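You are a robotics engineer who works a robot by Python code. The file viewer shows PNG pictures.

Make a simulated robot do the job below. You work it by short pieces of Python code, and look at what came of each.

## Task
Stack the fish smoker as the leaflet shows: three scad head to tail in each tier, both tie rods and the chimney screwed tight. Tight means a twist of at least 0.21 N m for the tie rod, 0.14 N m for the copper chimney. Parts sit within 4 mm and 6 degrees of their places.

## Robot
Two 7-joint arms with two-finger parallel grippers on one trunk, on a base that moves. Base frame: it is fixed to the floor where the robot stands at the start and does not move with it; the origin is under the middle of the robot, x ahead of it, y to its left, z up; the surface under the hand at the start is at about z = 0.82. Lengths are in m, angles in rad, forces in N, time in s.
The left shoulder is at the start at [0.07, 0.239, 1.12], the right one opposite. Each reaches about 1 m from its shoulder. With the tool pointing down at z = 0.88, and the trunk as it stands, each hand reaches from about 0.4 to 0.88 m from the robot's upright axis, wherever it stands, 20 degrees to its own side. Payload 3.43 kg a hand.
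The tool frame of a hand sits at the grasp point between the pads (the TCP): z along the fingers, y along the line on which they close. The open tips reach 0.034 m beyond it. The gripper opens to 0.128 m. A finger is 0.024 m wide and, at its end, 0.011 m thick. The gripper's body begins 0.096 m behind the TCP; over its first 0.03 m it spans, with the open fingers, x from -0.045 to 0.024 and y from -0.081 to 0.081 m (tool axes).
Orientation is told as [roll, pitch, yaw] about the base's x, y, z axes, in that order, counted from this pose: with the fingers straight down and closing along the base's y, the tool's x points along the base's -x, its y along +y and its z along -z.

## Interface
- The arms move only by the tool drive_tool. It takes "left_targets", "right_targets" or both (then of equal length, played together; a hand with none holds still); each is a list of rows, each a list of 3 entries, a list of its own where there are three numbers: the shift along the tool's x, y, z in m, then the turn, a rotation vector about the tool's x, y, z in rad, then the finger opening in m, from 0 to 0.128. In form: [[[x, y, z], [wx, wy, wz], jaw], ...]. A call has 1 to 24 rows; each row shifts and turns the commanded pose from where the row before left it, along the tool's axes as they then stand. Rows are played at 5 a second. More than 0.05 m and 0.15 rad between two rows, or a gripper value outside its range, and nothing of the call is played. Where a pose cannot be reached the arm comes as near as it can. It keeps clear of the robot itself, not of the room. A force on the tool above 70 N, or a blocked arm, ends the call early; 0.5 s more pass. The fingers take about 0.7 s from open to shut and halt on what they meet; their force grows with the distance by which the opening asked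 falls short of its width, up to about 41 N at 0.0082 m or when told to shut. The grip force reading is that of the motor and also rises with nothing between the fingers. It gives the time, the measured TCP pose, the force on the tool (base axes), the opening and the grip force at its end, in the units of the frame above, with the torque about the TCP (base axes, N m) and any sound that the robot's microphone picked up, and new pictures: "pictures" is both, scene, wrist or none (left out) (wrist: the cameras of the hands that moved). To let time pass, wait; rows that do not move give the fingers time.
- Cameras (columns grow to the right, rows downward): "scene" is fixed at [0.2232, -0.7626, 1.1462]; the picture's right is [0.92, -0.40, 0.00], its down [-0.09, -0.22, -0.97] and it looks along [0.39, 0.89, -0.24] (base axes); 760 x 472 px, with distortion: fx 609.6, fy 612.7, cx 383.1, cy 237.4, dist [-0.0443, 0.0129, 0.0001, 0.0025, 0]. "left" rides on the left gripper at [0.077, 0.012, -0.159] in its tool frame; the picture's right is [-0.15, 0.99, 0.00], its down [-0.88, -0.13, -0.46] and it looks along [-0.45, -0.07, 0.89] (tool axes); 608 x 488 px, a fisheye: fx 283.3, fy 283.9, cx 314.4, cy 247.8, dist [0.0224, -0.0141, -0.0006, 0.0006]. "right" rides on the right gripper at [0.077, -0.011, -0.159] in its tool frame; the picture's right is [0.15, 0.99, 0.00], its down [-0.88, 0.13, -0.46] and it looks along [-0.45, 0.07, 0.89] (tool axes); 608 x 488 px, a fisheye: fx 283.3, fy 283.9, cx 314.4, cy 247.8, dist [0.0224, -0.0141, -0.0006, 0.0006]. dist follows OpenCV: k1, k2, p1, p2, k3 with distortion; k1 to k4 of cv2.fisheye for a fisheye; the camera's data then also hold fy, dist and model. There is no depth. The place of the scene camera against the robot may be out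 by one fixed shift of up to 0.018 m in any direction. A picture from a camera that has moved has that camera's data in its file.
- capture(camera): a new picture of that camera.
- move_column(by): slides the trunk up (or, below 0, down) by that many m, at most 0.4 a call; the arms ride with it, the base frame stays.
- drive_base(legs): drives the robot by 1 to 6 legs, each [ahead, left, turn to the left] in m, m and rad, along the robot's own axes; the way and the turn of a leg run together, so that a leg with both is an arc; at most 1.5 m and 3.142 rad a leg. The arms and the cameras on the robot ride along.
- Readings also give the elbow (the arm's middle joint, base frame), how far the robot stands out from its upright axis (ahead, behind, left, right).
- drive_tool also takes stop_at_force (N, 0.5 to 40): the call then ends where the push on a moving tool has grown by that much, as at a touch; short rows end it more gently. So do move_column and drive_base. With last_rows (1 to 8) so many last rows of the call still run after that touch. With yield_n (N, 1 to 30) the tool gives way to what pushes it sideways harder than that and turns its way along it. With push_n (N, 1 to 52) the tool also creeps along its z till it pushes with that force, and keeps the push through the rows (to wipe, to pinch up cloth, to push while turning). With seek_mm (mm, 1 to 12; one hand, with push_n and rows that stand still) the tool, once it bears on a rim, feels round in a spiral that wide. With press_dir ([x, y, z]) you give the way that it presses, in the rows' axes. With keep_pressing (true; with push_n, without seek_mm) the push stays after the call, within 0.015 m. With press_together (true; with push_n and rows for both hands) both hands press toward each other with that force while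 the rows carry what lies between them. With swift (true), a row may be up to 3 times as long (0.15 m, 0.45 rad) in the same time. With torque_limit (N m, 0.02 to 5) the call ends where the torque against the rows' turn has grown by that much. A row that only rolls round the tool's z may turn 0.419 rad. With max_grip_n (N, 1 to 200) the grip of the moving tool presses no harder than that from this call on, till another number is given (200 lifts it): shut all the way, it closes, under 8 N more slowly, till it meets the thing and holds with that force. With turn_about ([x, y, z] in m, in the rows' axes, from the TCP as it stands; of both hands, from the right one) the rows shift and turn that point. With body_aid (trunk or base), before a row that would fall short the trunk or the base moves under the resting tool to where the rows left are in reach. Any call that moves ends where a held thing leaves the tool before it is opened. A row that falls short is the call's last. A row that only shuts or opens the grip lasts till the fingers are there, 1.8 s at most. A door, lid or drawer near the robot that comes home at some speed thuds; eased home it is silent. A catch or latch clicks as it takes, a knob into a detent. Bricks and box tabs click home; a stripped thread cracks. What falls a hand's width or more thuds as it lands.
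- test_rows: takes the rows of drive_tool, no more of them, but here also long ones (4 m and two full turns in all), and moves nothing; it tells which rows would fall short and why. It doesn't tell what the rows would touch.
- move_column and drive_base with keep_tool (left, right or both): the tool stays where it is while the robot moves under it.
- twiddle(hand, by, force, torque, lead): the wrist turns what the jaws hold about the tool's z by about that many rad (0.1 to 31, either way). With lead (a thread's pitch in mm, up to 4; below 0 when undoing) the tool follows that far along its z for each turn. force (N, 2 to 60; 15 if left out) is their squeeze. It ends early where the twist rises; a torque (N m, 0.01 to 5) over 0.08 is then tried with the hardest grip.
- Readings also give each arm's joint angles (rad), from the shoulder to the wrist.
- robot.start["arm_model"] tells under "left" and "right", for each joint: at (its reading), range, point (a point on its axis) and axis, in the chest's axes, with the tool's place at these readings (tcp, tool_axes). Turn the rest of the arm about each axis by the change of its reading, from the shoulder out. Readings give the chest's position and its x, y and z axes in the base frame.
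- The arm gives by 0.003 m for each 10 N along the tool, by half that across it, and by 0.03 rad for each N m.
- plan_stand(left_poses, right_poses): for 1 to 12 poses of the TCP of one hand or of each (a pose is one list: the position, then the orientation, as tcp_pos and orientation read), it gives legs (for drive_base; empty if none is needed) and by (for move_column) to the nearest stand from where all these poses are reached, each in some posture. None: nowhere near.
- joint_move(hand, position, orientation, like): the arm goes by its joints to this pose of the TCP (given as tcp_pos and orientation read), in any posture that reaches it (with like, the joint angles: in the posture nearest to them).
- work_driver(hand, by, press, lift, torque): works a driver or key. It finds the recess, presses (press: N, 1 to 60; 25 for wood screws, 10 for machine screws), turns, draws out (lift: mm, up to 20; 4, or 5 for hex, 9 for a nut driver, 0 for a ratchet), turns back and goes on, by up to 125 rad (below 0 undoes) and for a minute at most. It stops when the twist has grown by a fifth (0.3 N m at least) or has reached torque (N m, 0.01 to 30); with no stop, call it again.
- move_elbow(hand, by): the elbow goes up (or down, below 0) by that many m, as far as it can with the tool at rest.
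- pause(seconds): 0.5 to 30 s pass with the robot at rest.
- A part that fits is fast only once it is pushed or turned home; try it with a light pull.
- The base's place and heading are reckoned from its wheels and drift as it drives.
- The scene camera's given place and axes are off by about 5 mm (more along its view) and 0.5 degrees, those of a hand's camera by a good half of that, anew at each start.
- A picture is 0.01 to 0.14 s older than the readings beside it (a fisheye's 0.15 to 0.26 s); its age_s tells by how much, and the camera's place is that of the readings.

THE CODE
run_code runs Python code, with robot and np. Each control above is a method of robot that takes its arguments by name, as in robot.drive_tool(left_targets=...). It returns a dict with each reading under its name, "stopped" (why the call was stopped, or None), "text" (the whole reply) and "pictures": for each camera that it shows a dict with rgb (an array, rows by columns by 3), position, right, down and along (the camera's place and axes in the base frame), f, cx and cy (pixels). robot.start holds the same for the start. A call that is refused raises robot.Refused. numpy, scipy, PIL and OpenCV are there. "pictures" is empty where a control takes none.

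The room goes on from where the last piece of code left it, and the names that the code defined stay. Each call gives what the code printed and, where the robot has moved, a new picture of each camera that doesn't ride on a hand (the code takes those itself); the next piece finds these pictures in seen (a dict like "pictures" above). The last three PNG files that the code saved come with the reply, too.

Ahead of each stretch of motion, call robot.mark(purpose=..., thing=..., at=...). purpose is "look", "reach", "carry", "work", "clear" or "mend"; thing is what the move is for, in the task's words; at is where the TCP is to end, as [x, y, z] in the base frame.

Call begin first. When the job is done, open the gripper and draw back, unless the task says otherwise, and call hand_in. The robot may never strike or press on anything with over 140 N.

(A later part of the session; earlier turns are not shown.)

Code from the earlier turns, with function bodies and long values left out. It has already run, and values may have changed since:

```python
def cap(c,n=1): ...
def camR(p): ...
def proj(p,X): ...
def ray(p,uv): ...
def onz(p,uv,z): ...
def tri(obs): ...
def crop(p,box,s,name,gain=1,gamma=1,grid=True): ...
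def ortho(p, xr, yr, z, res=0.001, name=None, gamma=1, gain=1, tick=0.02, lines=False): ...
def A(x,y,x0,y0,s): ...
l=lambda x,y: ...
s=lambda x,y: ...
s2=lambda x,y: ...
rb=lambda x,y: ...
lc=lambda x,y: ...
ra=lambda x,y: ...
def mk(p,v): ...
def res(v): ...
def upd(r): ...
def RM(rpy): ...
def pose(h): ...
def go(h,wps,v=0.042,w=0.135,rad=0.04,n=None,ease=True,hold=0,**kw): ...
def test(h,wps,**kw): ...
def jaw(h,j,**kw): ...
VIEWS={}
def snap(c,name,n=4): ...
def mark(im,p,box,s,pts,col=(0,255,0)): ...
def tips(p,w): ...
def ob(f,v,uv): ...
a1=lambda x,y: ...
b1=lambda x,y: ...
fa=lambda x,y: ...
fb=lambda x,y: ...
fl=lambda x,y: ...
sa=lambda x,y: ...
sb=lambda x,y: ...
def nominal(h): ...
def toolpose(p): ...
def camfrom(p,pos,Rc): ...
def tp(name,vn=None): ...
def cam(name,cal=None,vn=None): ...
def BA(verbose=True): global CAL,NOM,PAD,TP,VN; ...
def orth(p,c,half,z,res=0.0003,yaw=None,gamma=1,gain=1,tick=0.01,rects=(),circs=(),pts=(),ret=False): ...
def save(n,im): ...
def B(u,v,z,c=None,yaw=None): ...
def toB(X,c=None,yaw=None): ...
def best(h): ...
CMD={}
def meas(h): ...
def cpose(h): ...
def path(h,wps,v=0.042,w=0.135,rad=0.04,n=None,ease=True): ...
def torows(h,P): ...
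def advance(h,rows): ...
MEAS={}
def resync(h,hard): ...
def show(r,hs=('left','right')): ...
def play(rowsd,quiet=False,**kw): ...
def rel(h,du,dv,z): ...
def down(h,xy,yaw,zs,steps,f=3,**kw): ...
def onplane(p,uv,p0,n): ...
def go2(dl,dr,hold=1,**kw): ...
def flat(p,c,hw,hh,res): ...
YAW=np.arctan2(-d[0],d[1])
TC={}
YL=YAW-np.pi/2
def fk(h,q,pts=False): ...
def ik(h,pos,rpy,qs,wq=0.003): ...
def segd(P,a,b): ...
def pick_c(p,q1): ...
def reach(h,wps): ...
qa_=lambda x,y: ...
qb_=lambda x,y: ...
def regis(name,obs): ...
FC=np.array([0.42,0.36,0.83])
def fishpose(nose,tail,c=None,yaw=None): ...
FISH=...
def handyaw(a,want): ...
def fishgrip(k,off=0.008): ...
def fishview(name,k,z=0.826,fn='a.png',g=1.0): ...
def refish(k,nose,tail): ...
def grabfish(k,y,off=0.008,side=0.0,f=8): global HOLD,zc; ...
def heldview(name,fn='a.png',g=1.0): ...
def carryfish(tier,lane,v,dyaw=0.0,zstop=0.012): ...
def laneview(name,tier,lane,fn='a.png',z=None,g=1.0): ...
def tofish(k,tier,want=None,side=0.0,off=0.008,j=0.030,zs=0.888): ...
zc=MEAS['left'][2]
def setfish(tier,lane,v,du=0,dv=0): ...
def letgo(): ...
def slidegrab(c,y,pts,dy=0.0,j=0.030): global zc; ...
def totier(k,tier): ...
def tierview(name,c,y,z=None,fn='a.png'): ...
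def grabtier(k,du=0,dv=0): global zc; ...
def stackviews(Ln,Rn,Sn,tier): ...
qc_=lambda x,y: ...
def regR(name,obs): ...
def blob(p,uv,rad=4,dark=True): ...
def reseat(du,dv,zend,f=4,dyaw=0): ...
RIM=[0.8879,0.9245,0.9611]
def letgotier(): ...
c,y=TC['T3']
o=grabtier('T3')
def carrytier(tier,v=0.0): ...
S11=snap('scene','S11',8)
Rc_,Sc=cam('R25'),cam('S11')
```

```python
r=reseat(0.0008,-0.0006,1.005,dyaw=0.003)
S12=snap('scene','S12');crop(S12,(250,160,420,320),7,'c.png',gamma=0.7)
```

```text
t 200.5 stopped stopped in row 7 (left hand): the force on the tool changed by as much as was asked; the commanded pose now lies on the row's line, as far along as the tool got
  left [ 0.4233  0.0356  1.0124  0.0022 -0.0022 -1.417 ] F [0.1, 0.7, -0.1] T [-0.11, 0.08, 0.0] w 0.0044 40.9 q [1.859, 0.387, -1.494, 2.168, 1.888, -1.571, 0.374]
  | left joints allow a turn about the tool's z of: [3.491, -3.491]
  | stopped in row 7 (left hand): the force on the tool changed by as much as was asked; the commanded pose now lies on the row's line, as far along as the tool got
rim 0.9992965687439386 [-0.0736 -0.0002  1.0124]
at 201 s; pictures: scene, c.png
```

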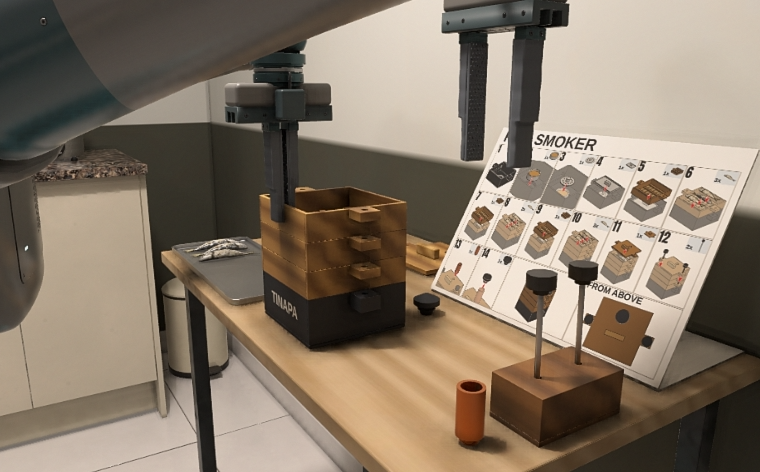

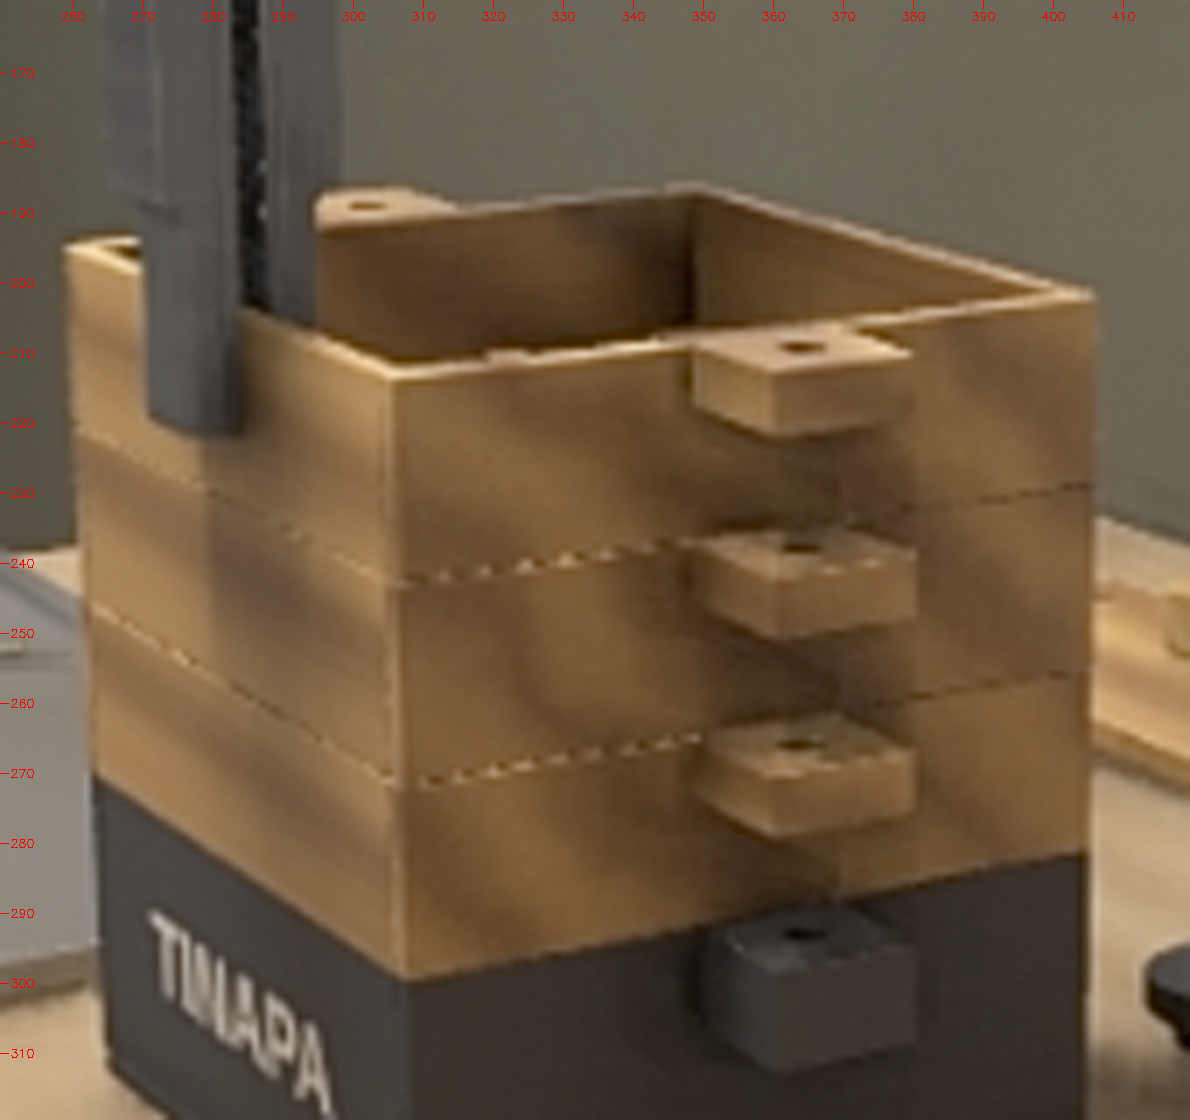

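```python
RIM=[0.8879,0.9245,0.9611,0.9982]
r=letgotier()
c=B(0,0.12,0.83,FC)
save('b.png',np.hstack([orth(cam(v),c,(0.08,0.07),0.826,0.0002,tick=0.01,gamma=1.3,pts=[toB(FISH[k][0]+s_*0.059*np.array([np.cos(FISH[k][1]),np.sin(FISH[k][1]),0]),c)[:2] for k in(7,8,9) for s_ in(-1,1)]) for v in('L34','L37')]))
```

```text
at 202 s; pictures: scene, b.png
```

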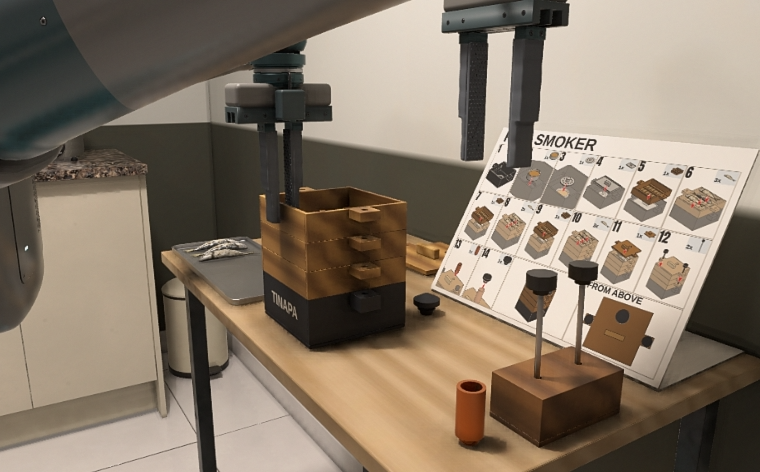

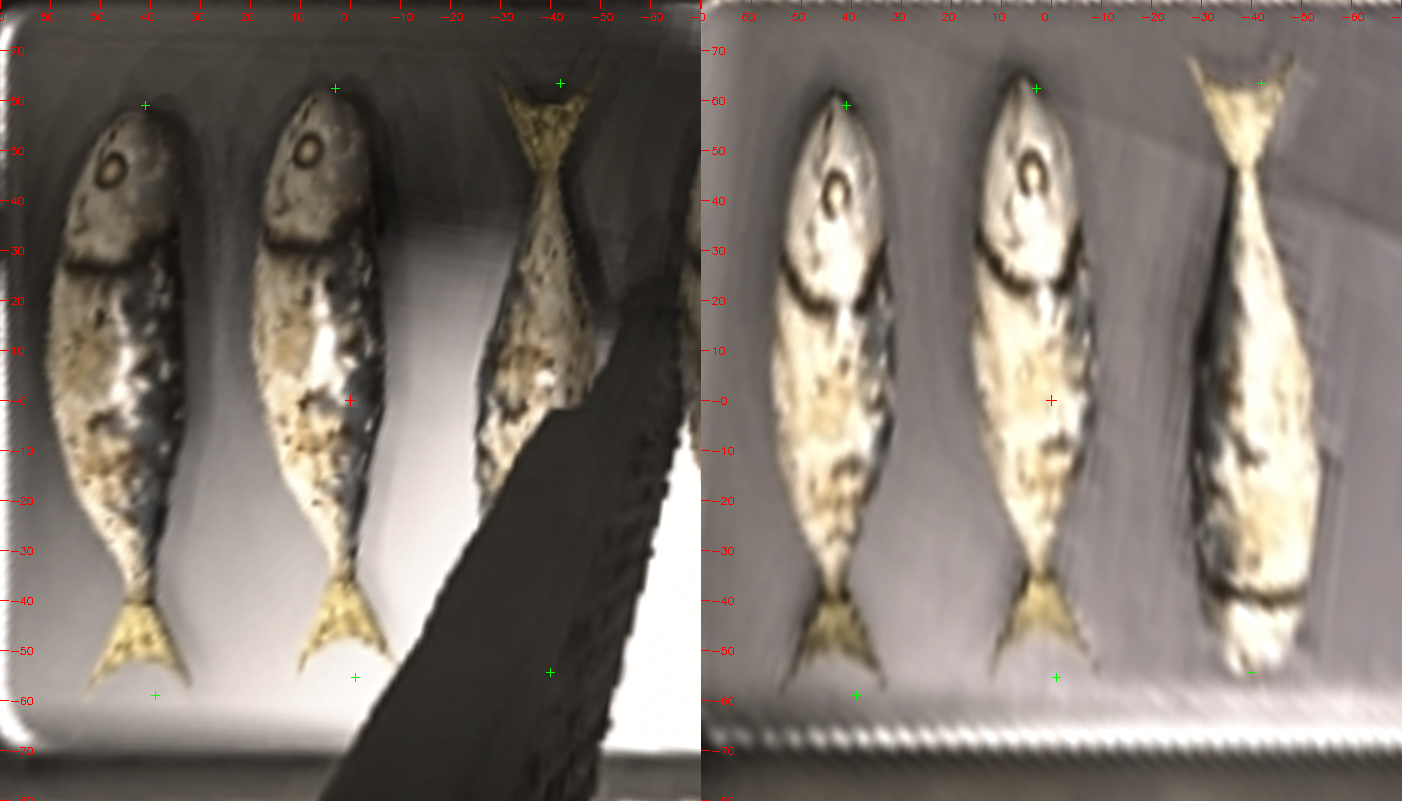

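```python
FISH[7]=fishpose((-53,79),(66,81.5));FISH[8]=fishpose((63.5,124.5),(-54,121));FISH[9]=fishpose((60,162.5),(-58,162))
print(FISH[7],FISH[8],FISH[9])
r=tofish(7,3,side=-0.0005)
snap('left','L41');c,y=fishview('L41',7)
```

```text
(array([0.4141, 0.4403, 0.    ]), np.float64(-2.9661793245498047), np.float64(0.11902625760730279)) (array([0.4058, 0.482 , 0.    ]), np.float64(0.18418644443197338), np.float64(0.11755211610175295)) (array([0.396 , 0.5205, 0.    ]), np.float64(0.1586452783440588), np.float64(0.11800105931727897))
t 205.7 stopped None
  left [0.4059 0.4373 0.888  0.0014 0.0022 0.177 ] F [-0.6, -0.9, 0.0] T [0.01, -0.03, 0.03] w 0.0305 0.1 q [1.724, 1.457, -1.721, 2.285, 1.585, -1.562, 1.004]
  | left joints allow a turn about the tool's z of: [4.014, -1.92]
at 206 s; pictures: scene, a.png
```

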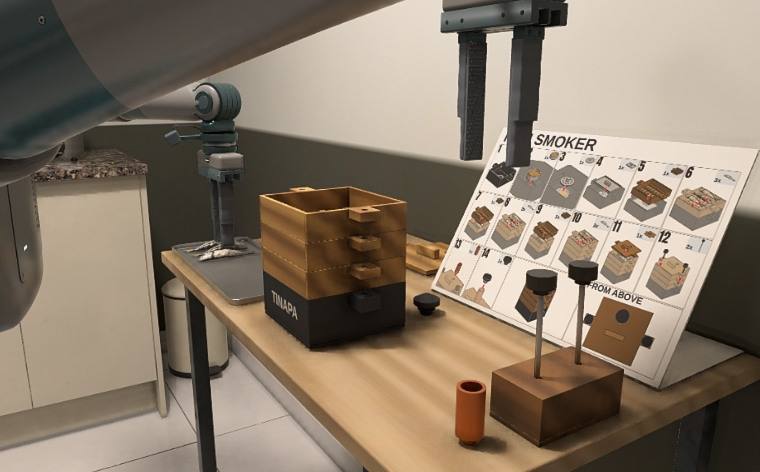

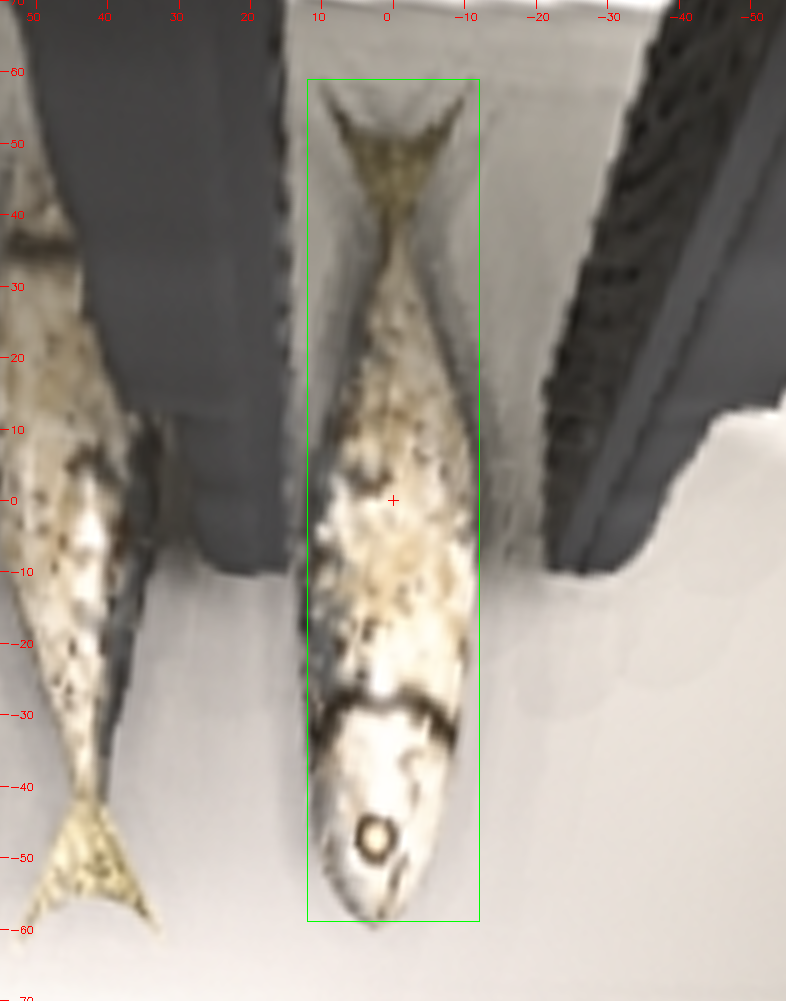

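```python
refish(7,(-59.5,2.3),(58,-0.5));r=grabfish(7,handyaw(FISH[7][1],YAW),side=0.0)
snap('left','L42');heldview('L42')
```

```text
7 (array([0.4132, 0.4411, 0.    ]), np.float64(-2.9900046026689315), np.float64(0.11753335696728823))
t 207.6 stopped None
  left [0.4061 0.4393 0.8583 0.0006 0.0049 0.1561] F [-0.3, 0.3, -0.5] T [0.01, 0.0, -0.01] w 0.0305 0.1 q [1.667, 1.457, -1.747, 2.278, 1.527, -1.503, 0.976]
  | left joints allow a turn about the tool's z of: [3.84, -1.92]
t 208.3 stopped None
  left [ 0.4064  0.4388  0.8599 -0.0048  0.0002  0.148 ] F [-0.04, 0.03, -0.06] T [0.0, 0.0, 0.02] w 0.0234 8.4 q [1.665, 1.463, -1.745, 2.279, 1.527, -1.497, 0.967]
  | left joints allow a turn about the tool's z of: [3.84, -1.92]
at 208 s; pictures: scene, a.png
```

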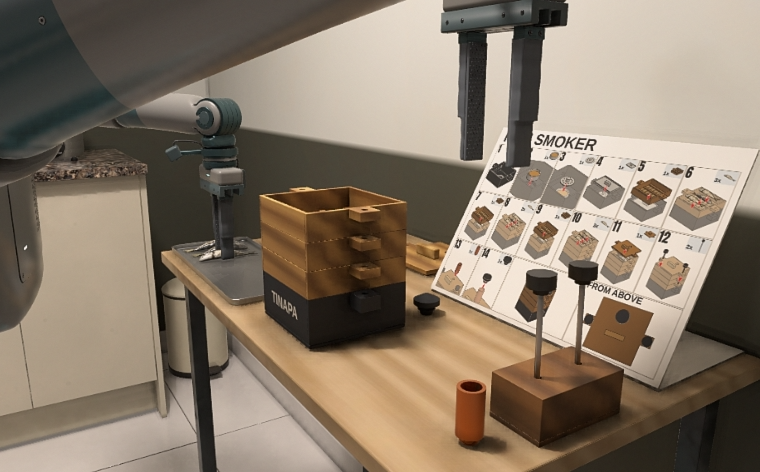

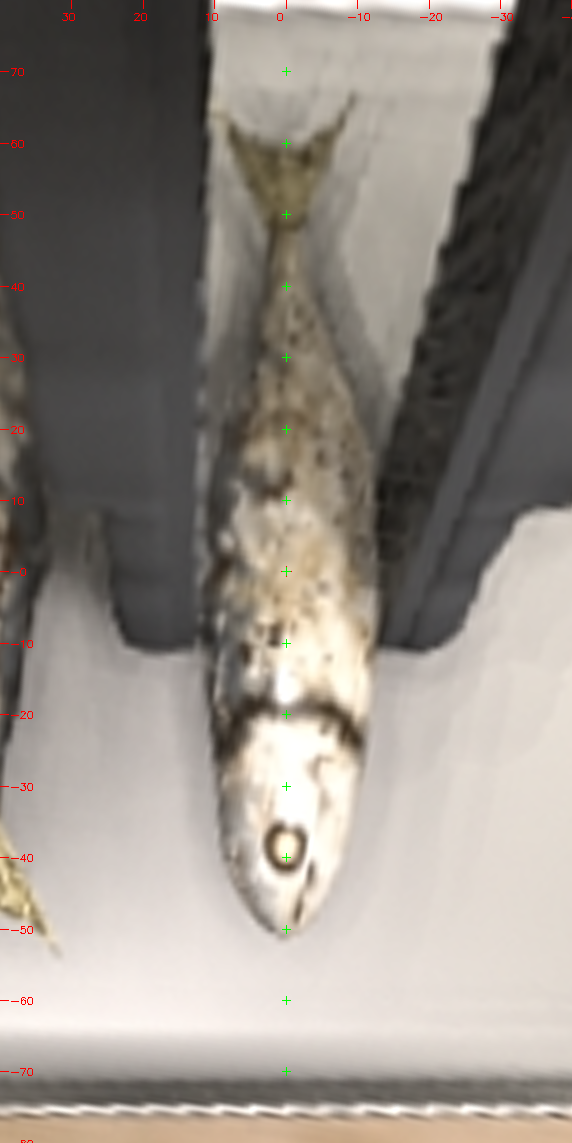

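```python
r=carryfish(3,-1,0.0072)
r=setfish(3,-1,0.0072)
snap('left','L43');laneview('L43',3,-1)
```

```text
t 212.5 stopped None
  left [ 0.4548  0.0484  1.0145  0.0015 -0.0012 -1.413 ] F [-0.1, -0.3, -0.7] T [0.0, 0.03, 0.0] w 0.0234 7.9 q [1.845, 0.426, -1.501, 2.1, 1.874, -1.6, 0.274]
  | left joints allow a turn about the tool's z of: [3.316, -3.491]
t 213.8 stopped None
  left [ 0.4544  0.0473  1.0041  0.0022 -0.0018 -1.4122] F [1.5, -0.7, 1.1] T [0.01, -0.02, 0.0] w 0.0234 8.4 q [1.829, 0.424, -1.51, 2.108, 1.854, -1.59, 0.281]
  | left joints allow a turn about the tool's z of: [3.316, -3.491]
at [-0.0411  0.0066  1.0041]
at 214 s; pictures: scene, a.png
```

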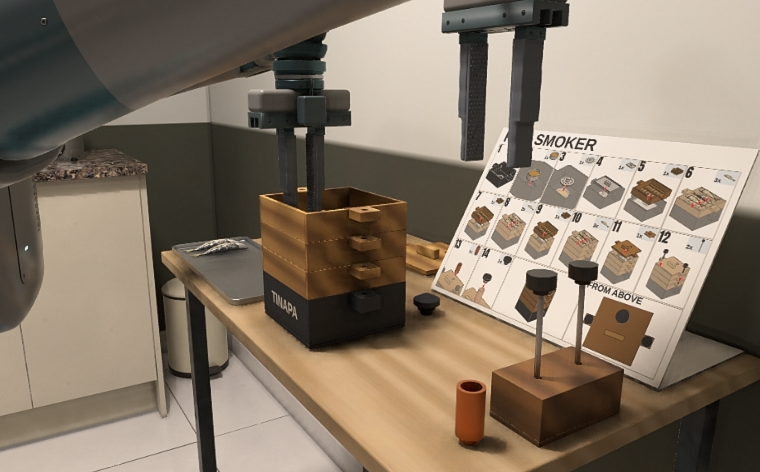

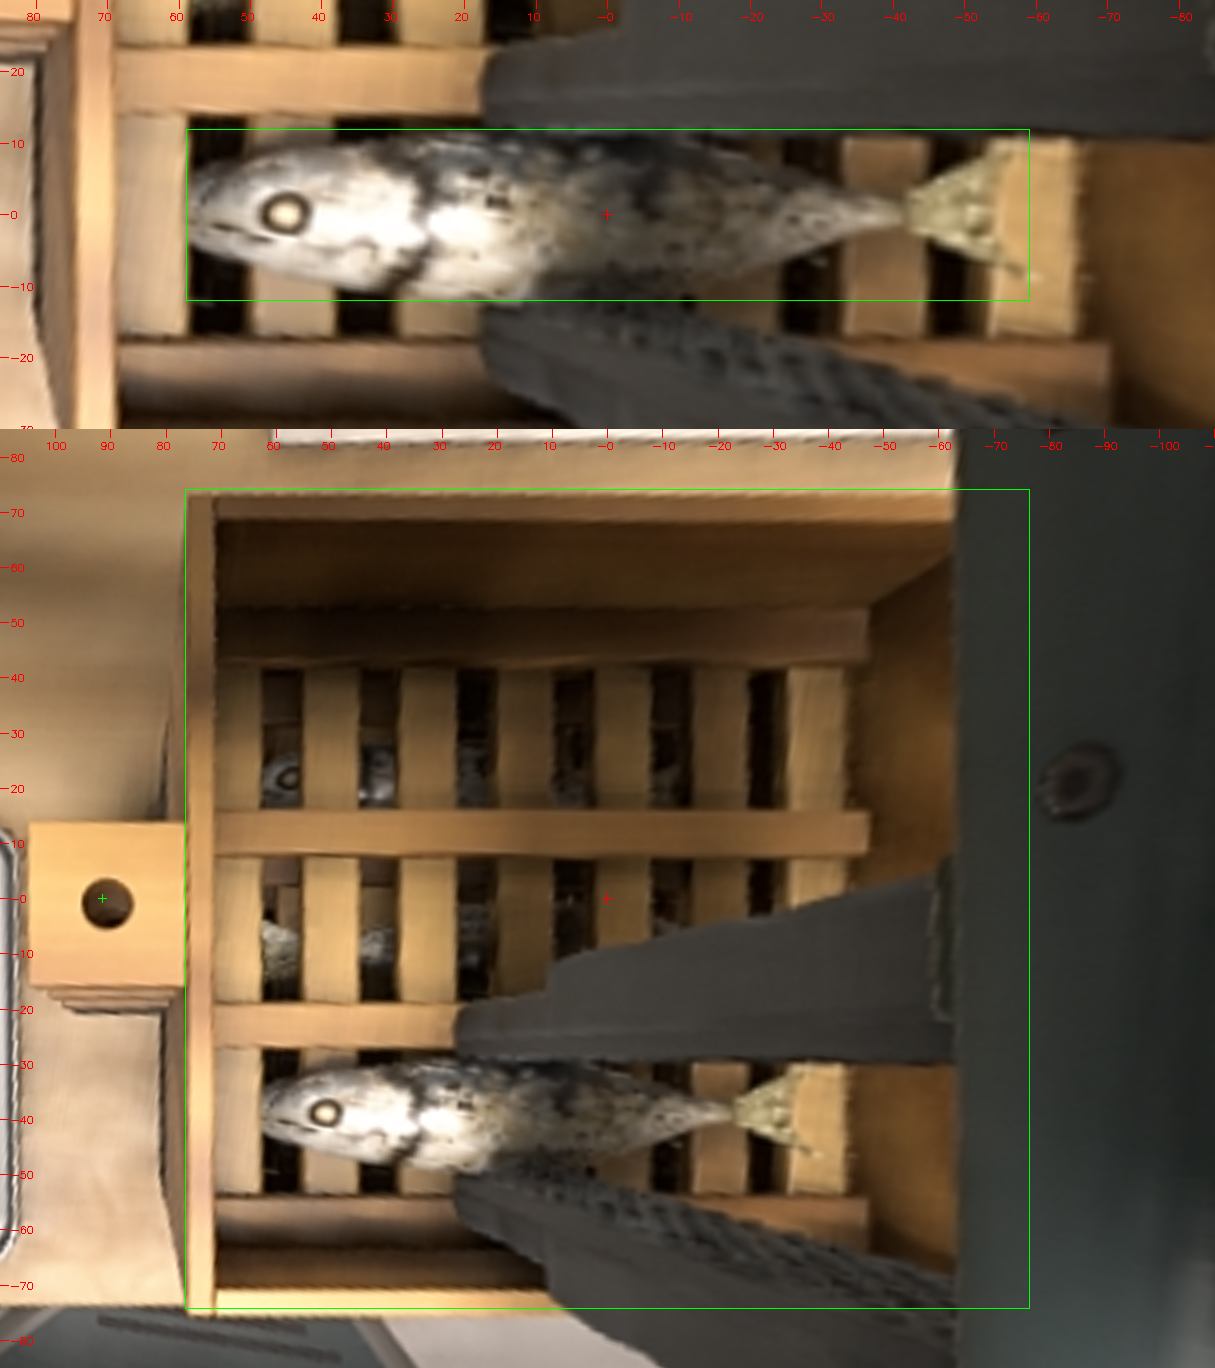

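```python
def rt(k,want,lane):
    g=fishgrip(k);y=handyaw(FISH[k][1],want);p=CMD['left'][:3];y0=CMD['left'][5];tg=B(0.041*lane,0,1.005)
    wp=[([p[0],p[1],1.06],y0,None),([0.43,0.24,1.06],y0+0.55*(y-y0),None),([g[0],g[1],0.92],y,None),([g[0],g[1],0.86],y,None),([g[0],g[1],0.905],y,None),([0.45,0.25,1.06],y+0.5*(YL-y),None),(tg+[0,0,0.055],YL,None),(tg,YL,None)]
    rows=torows('left',path('left',wp,ease=False,v=0.1,w=0.3,rad=0.02));print(len(rows))
    print(robot.test_rows(left_targets=rows)['text'])
rt(8,YAW,0);rt(9,YAW-np.pi,1)
```

```text
13
every row is in reach
14
every row is in reach
at 214 s; pictures: scene
```

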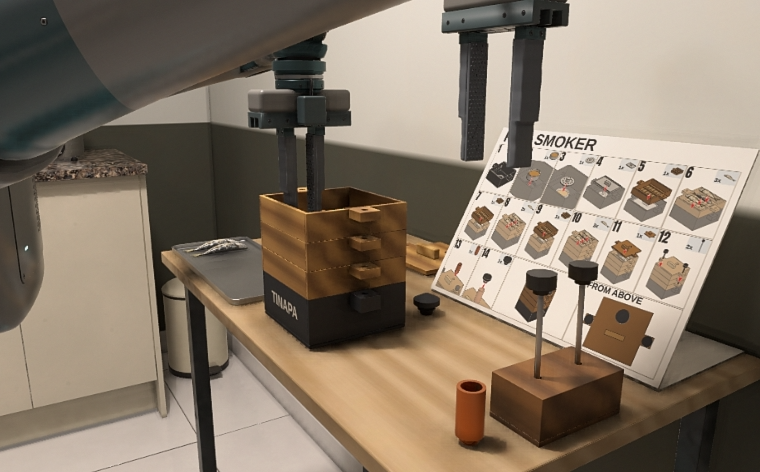

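```python
letgo();r=tofish(8,3,side=-0.001)
snap('left','L44');c,y=fishview('L44',8)
```

```text
t 218.8 stopped None
  left [ 0.4156  0.4834  0.8867  0.0031 -0.0001  0.1798] F [0.2, 0.7, 0.4] T [0.04, 0.02, 0.0] w 0.0303 0.1 q [1.707, 1.511, -1.705, 2.183, 1.574, -1.566, 0.85]
  | left joints allow a turn about the tool's z of: [3.84, -2.094]
at 219 s; pictures: scene, a.png
```

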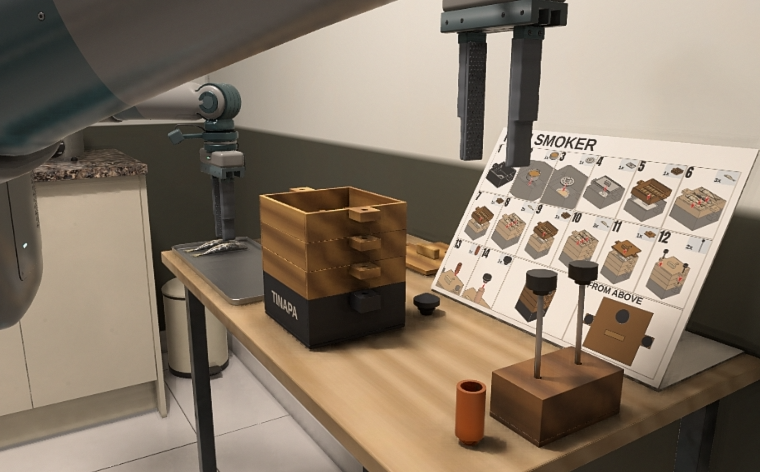

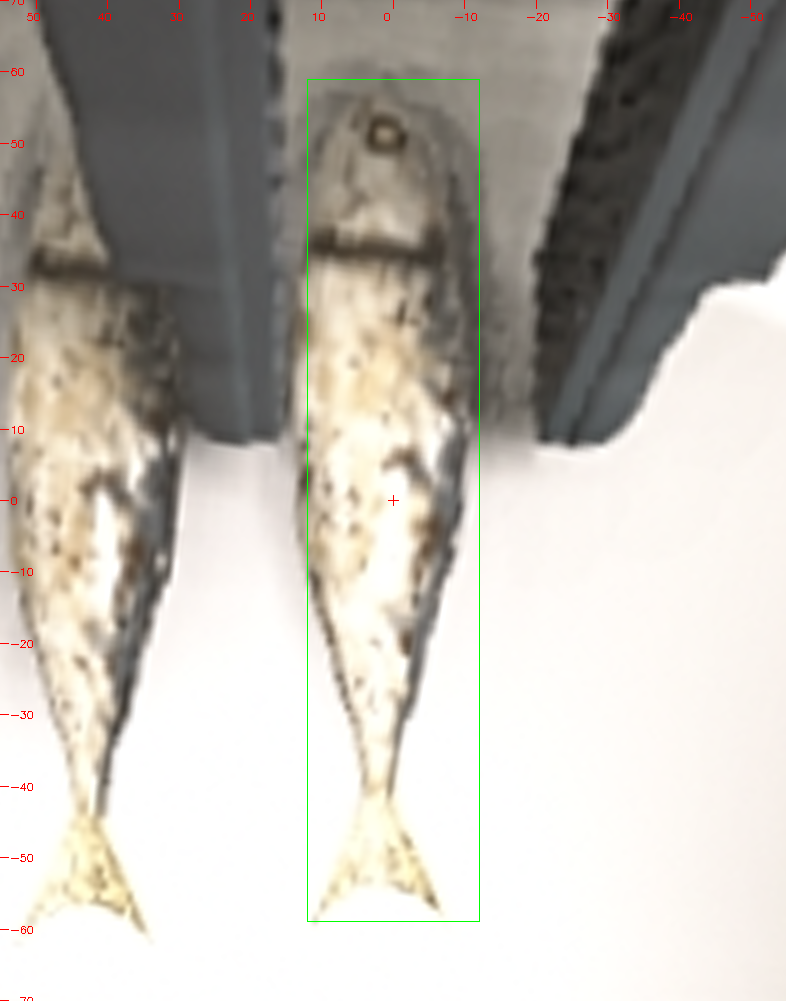

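```python
refish(8,(58.5,1.5),(-58.5,2));r=grabfish(8,handyaw(FISH[8][1],YAW),side=-0.0006)
snap('left','L45');heldview('L45')
```

```text
8 (array([0.4055, 0.4837, 0.    ]), np.float64(0.17991296617362346), np.float64(0.11700106837119051))
t 220.6 stopped None
  left [0.4146 0.4843 0.8617 0.0027 0.0006 0.1793] F [-0.1, 0.1, -0.6] T [-0.01, 0.01, -0.02] w 0.0303 0.1 q [1.656, 1.515, -1.73, 2.18, 1.529, -1.508, 0.845]
  | left joints allow a turn about the tool's z of: [3.84, -2.094]
t 221.5 stopped None
  left [0.4139 0.4843 0.8618 0.0006 0.0023 0.1771] F [-0.47, -0.15, 0.27] T [0.02, -0.04, -0.04] w 0.0232 9.6 q [1.656, 1.515, -1.728, 2.178, 1.532, -1.51, 0.843]
  | left joints allow a turn about the tool's z of: [3.84, -2.094]
at 222 s; pictures: scene, a.png
```

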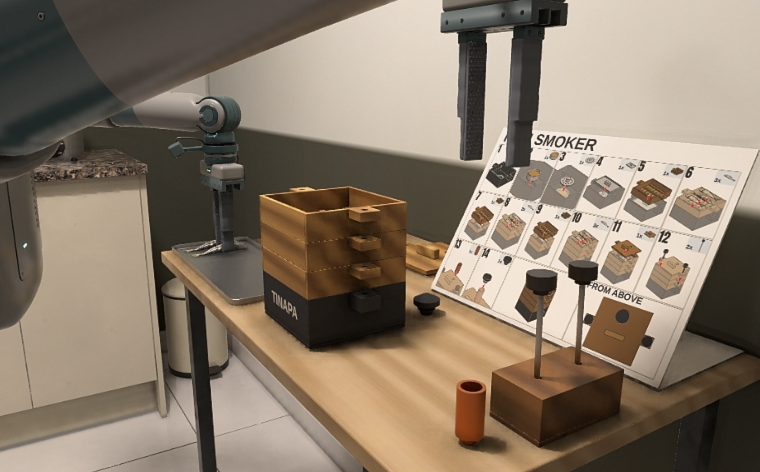

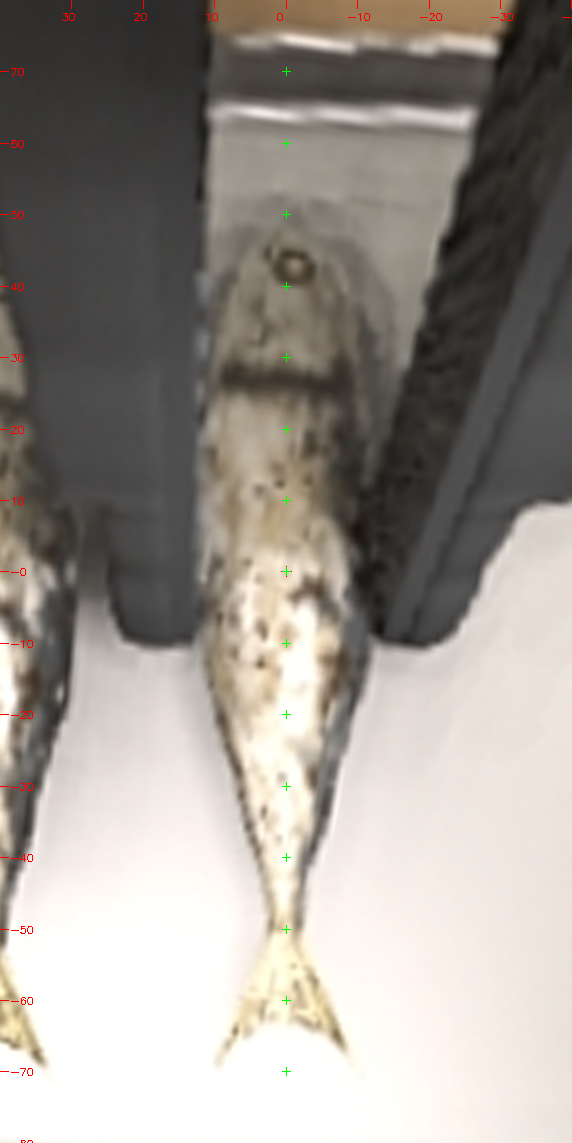

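```python
r=carryfish(3,0,-0.0100)
r=setfish(3,0,-0.0100)
snap('left','L46');laneview('L46',3,0)
```

```text
t 226.1 stopped None
  left [ 0.497   0.0394  1.0148 -0.0011  0.0011 -1.4132] F [0.7, -0.2, -0.6] T [0.05, 0.0, 0.0] w 0.0231 8.7 q [1.854, 0.398, -1.539, 1.963, 1.862, -1.6, 0.159]
  | left joints allow a turn about the tool's z of: [3.142, -3.491]
t 227.6 stopped None
  left [ 0.4976  0.0367  1.0044 -0.0016  0.0017 -1.4133] F [0.6, 0.0, -1.8] T [-0.04, 0.01, -0.01] w 0.0231 8.6 q [1.836, 0.394, -1.55, 1.965, 1.841, -1.59, 0.164]
  | left joints allow a turn about the tool's z of: [3.142, -3.491]
at [-0.     -0.0106  1.0044]
at 228 s; pictures: scene, a.png
```

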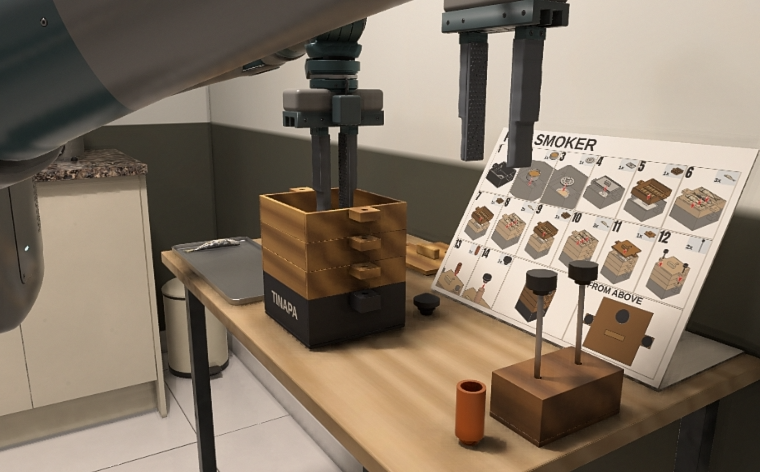

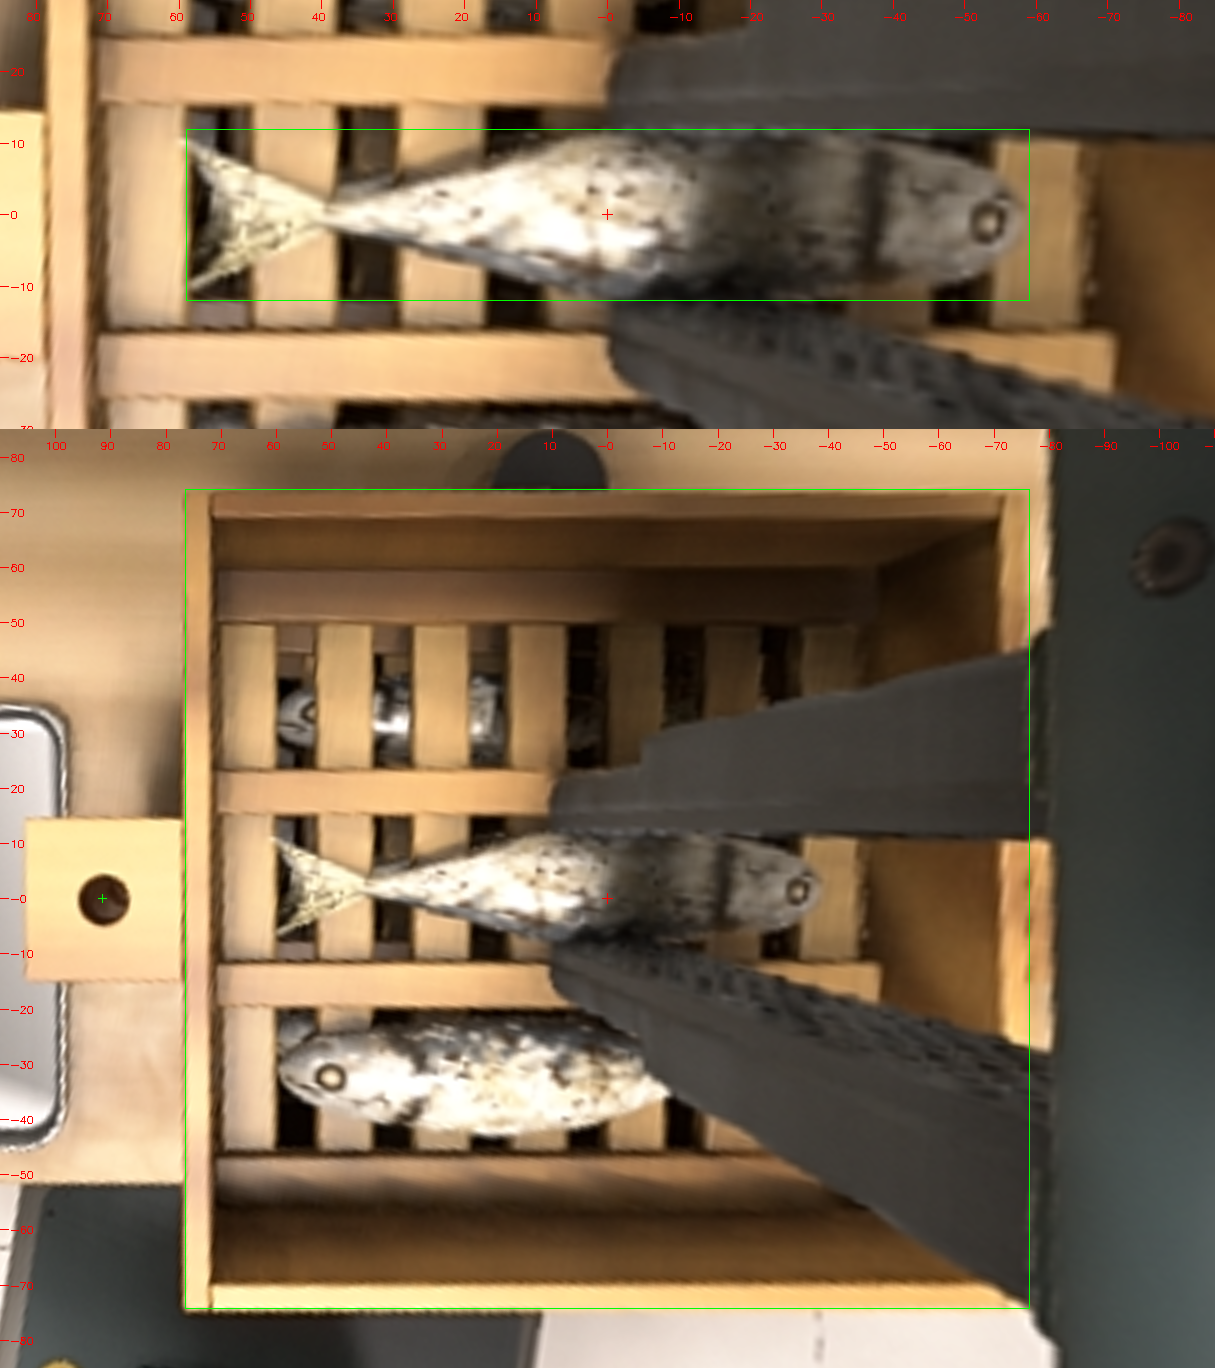

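```python
rt(9,YAW-np.pi,1)
letgo();r=tofish(9,3,want=YAW-np.pi)
snap('left','L47');c,y=fishview('L47',9)
```

```text
14
every row is in reach
t 232.8 stopped None
  left [ 0.4051  0.522   0.8861  0.0014  0.0017 -2.9829] F [1.3, 0.1, -0.5] T [0.0, -0.01, 0.02] w 0.0304 0.1 q [1.382, 1.583, -1.375, 2.133, 1.573, -1.573, -2.435]
  | left joints allow a turn about the tool's z of: [0.524, -5.411]
at 233 s; pictures: scene, a.png
```

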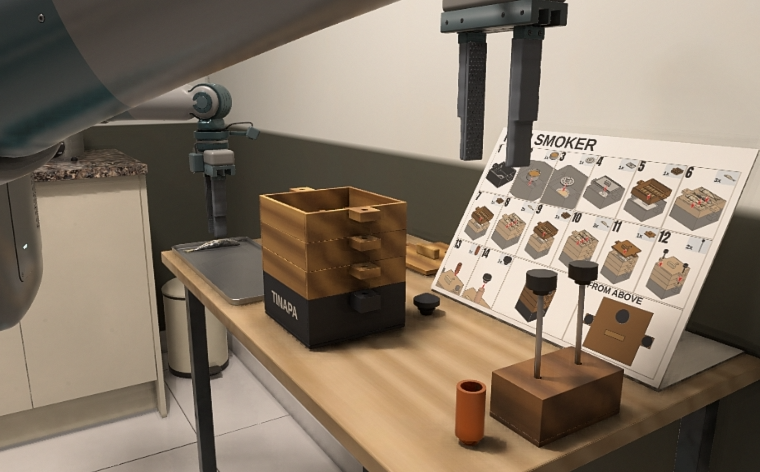

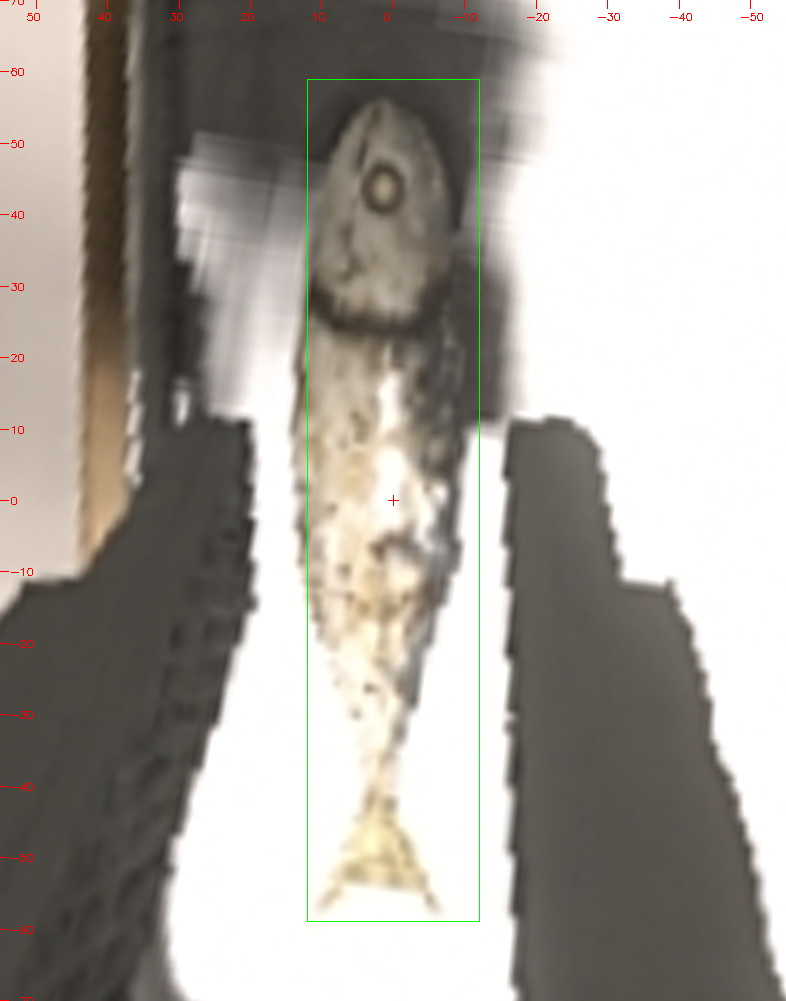

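```python
refish(9,(56.5,1.3),(-59,2))
g=fishgrip(9);y=handyaw(FISH[9][1],YAW-np.pi)
test('left',[([g[0],g[1],0.86],y,None),([g[0],g[1],0.905],y,None),([0.48,0.25,1.063],y+0.6*(YL-y),None),(B(0.041,0.007,1.061),YL,None),(B(0.041,0.007,1.005),YL,None)])
r=grabfish(9,y)
snap('left','L48');heldview('L48')
```

```text
9 (array([0.3945, 0.5219, 0.    ]), np.float64(0.1525847464857481), np.float64(0.11550212119264308))
every row is in reach
t 234.5 stopped None
  left [ 0.4037  0.5245  0.8622  0.0023 -0.0005 -2.9925] F [0.4, 0.3, 0.5] T [-0.01, 0.0, 0.04] w 0.0304 0.0 q [1.337, 1.587, -1.405, 2.128, 1.536, -1.508, -2.45]
  | left joints allow a turn about the tool's z of: [0.524, -5.411]
t 235.2 stopped None
  left [ 0.4049  0.5237  0.8619  0.0022 -0.0021 -2.9927] F [-0.16, 0.0, 0.06] T [-0.01, -0.01, 0.0] w 0.0235 9.2 q [1.337, 1.585, -1.405, 2.126, 1.539, -1.51, -2.45]
  | left joints allow a turn about the tool's z of: [0.524, -5.411]
at 235 s; pictures: scene, a.png
```

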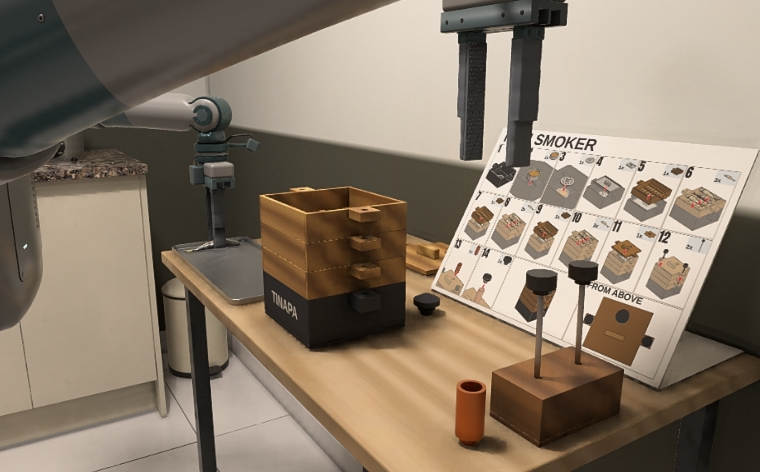

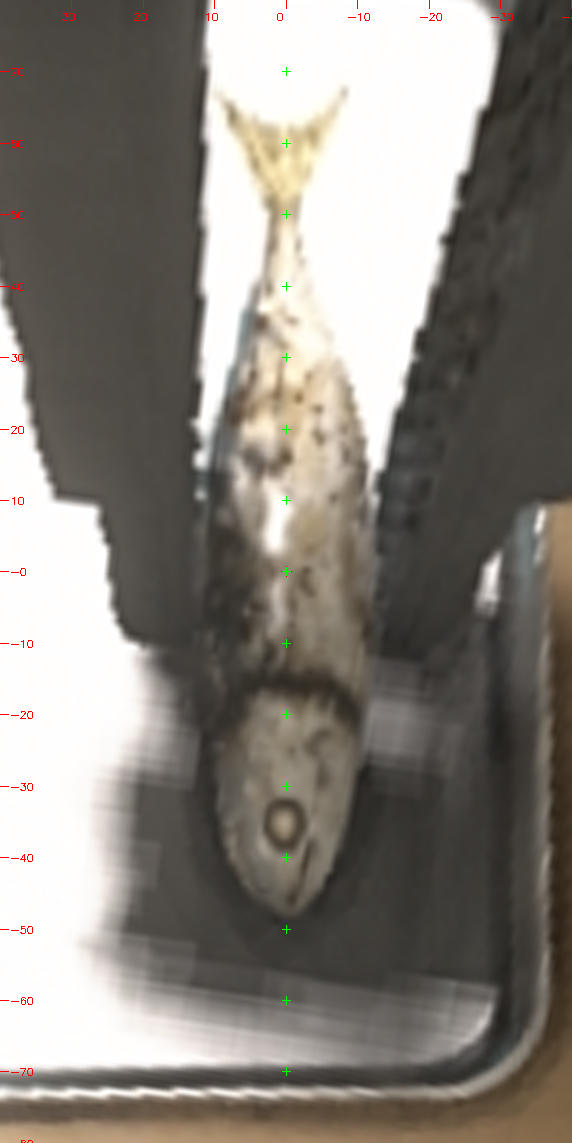

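```python
r=carryfish(3,1,0.0098)
r=setfish(3,1,0.0098)
snap('left','L49');laneview('L49',3,1)
```

```text
t 239.6 stopped None
  left [ 0.5334  0.0636  1.0147  0.0038 -0.0004 -1.4181] F [0.9, -0.3, 0.8] T [0.02, -0.03, -0.01] w 0.0235 7.8 q [1.843, 0.443, -1.553, 1.885, 1.838, -1.62, 0.031]
  | left joints allow a turn about the tool's z of: [2.967, -3.491]
t 240.9 stopped None
  left [ 0.5354  0.0642  1.0035  0.0032  0.0011 -1.4194] F [0.6, -0.2, 0.1] T [0.0, 0.01, -0.02] w 0.0235 7.8 q [1.826, 0.443, -1.562, 1.888, 1.819, -1.611, 0.031]
  | left joints allow a turn about the tool's z of: [2.967, -3.491]
at [0.0415 0.0107 1.0035]
at 241 s; pictures: scene, a.png
```

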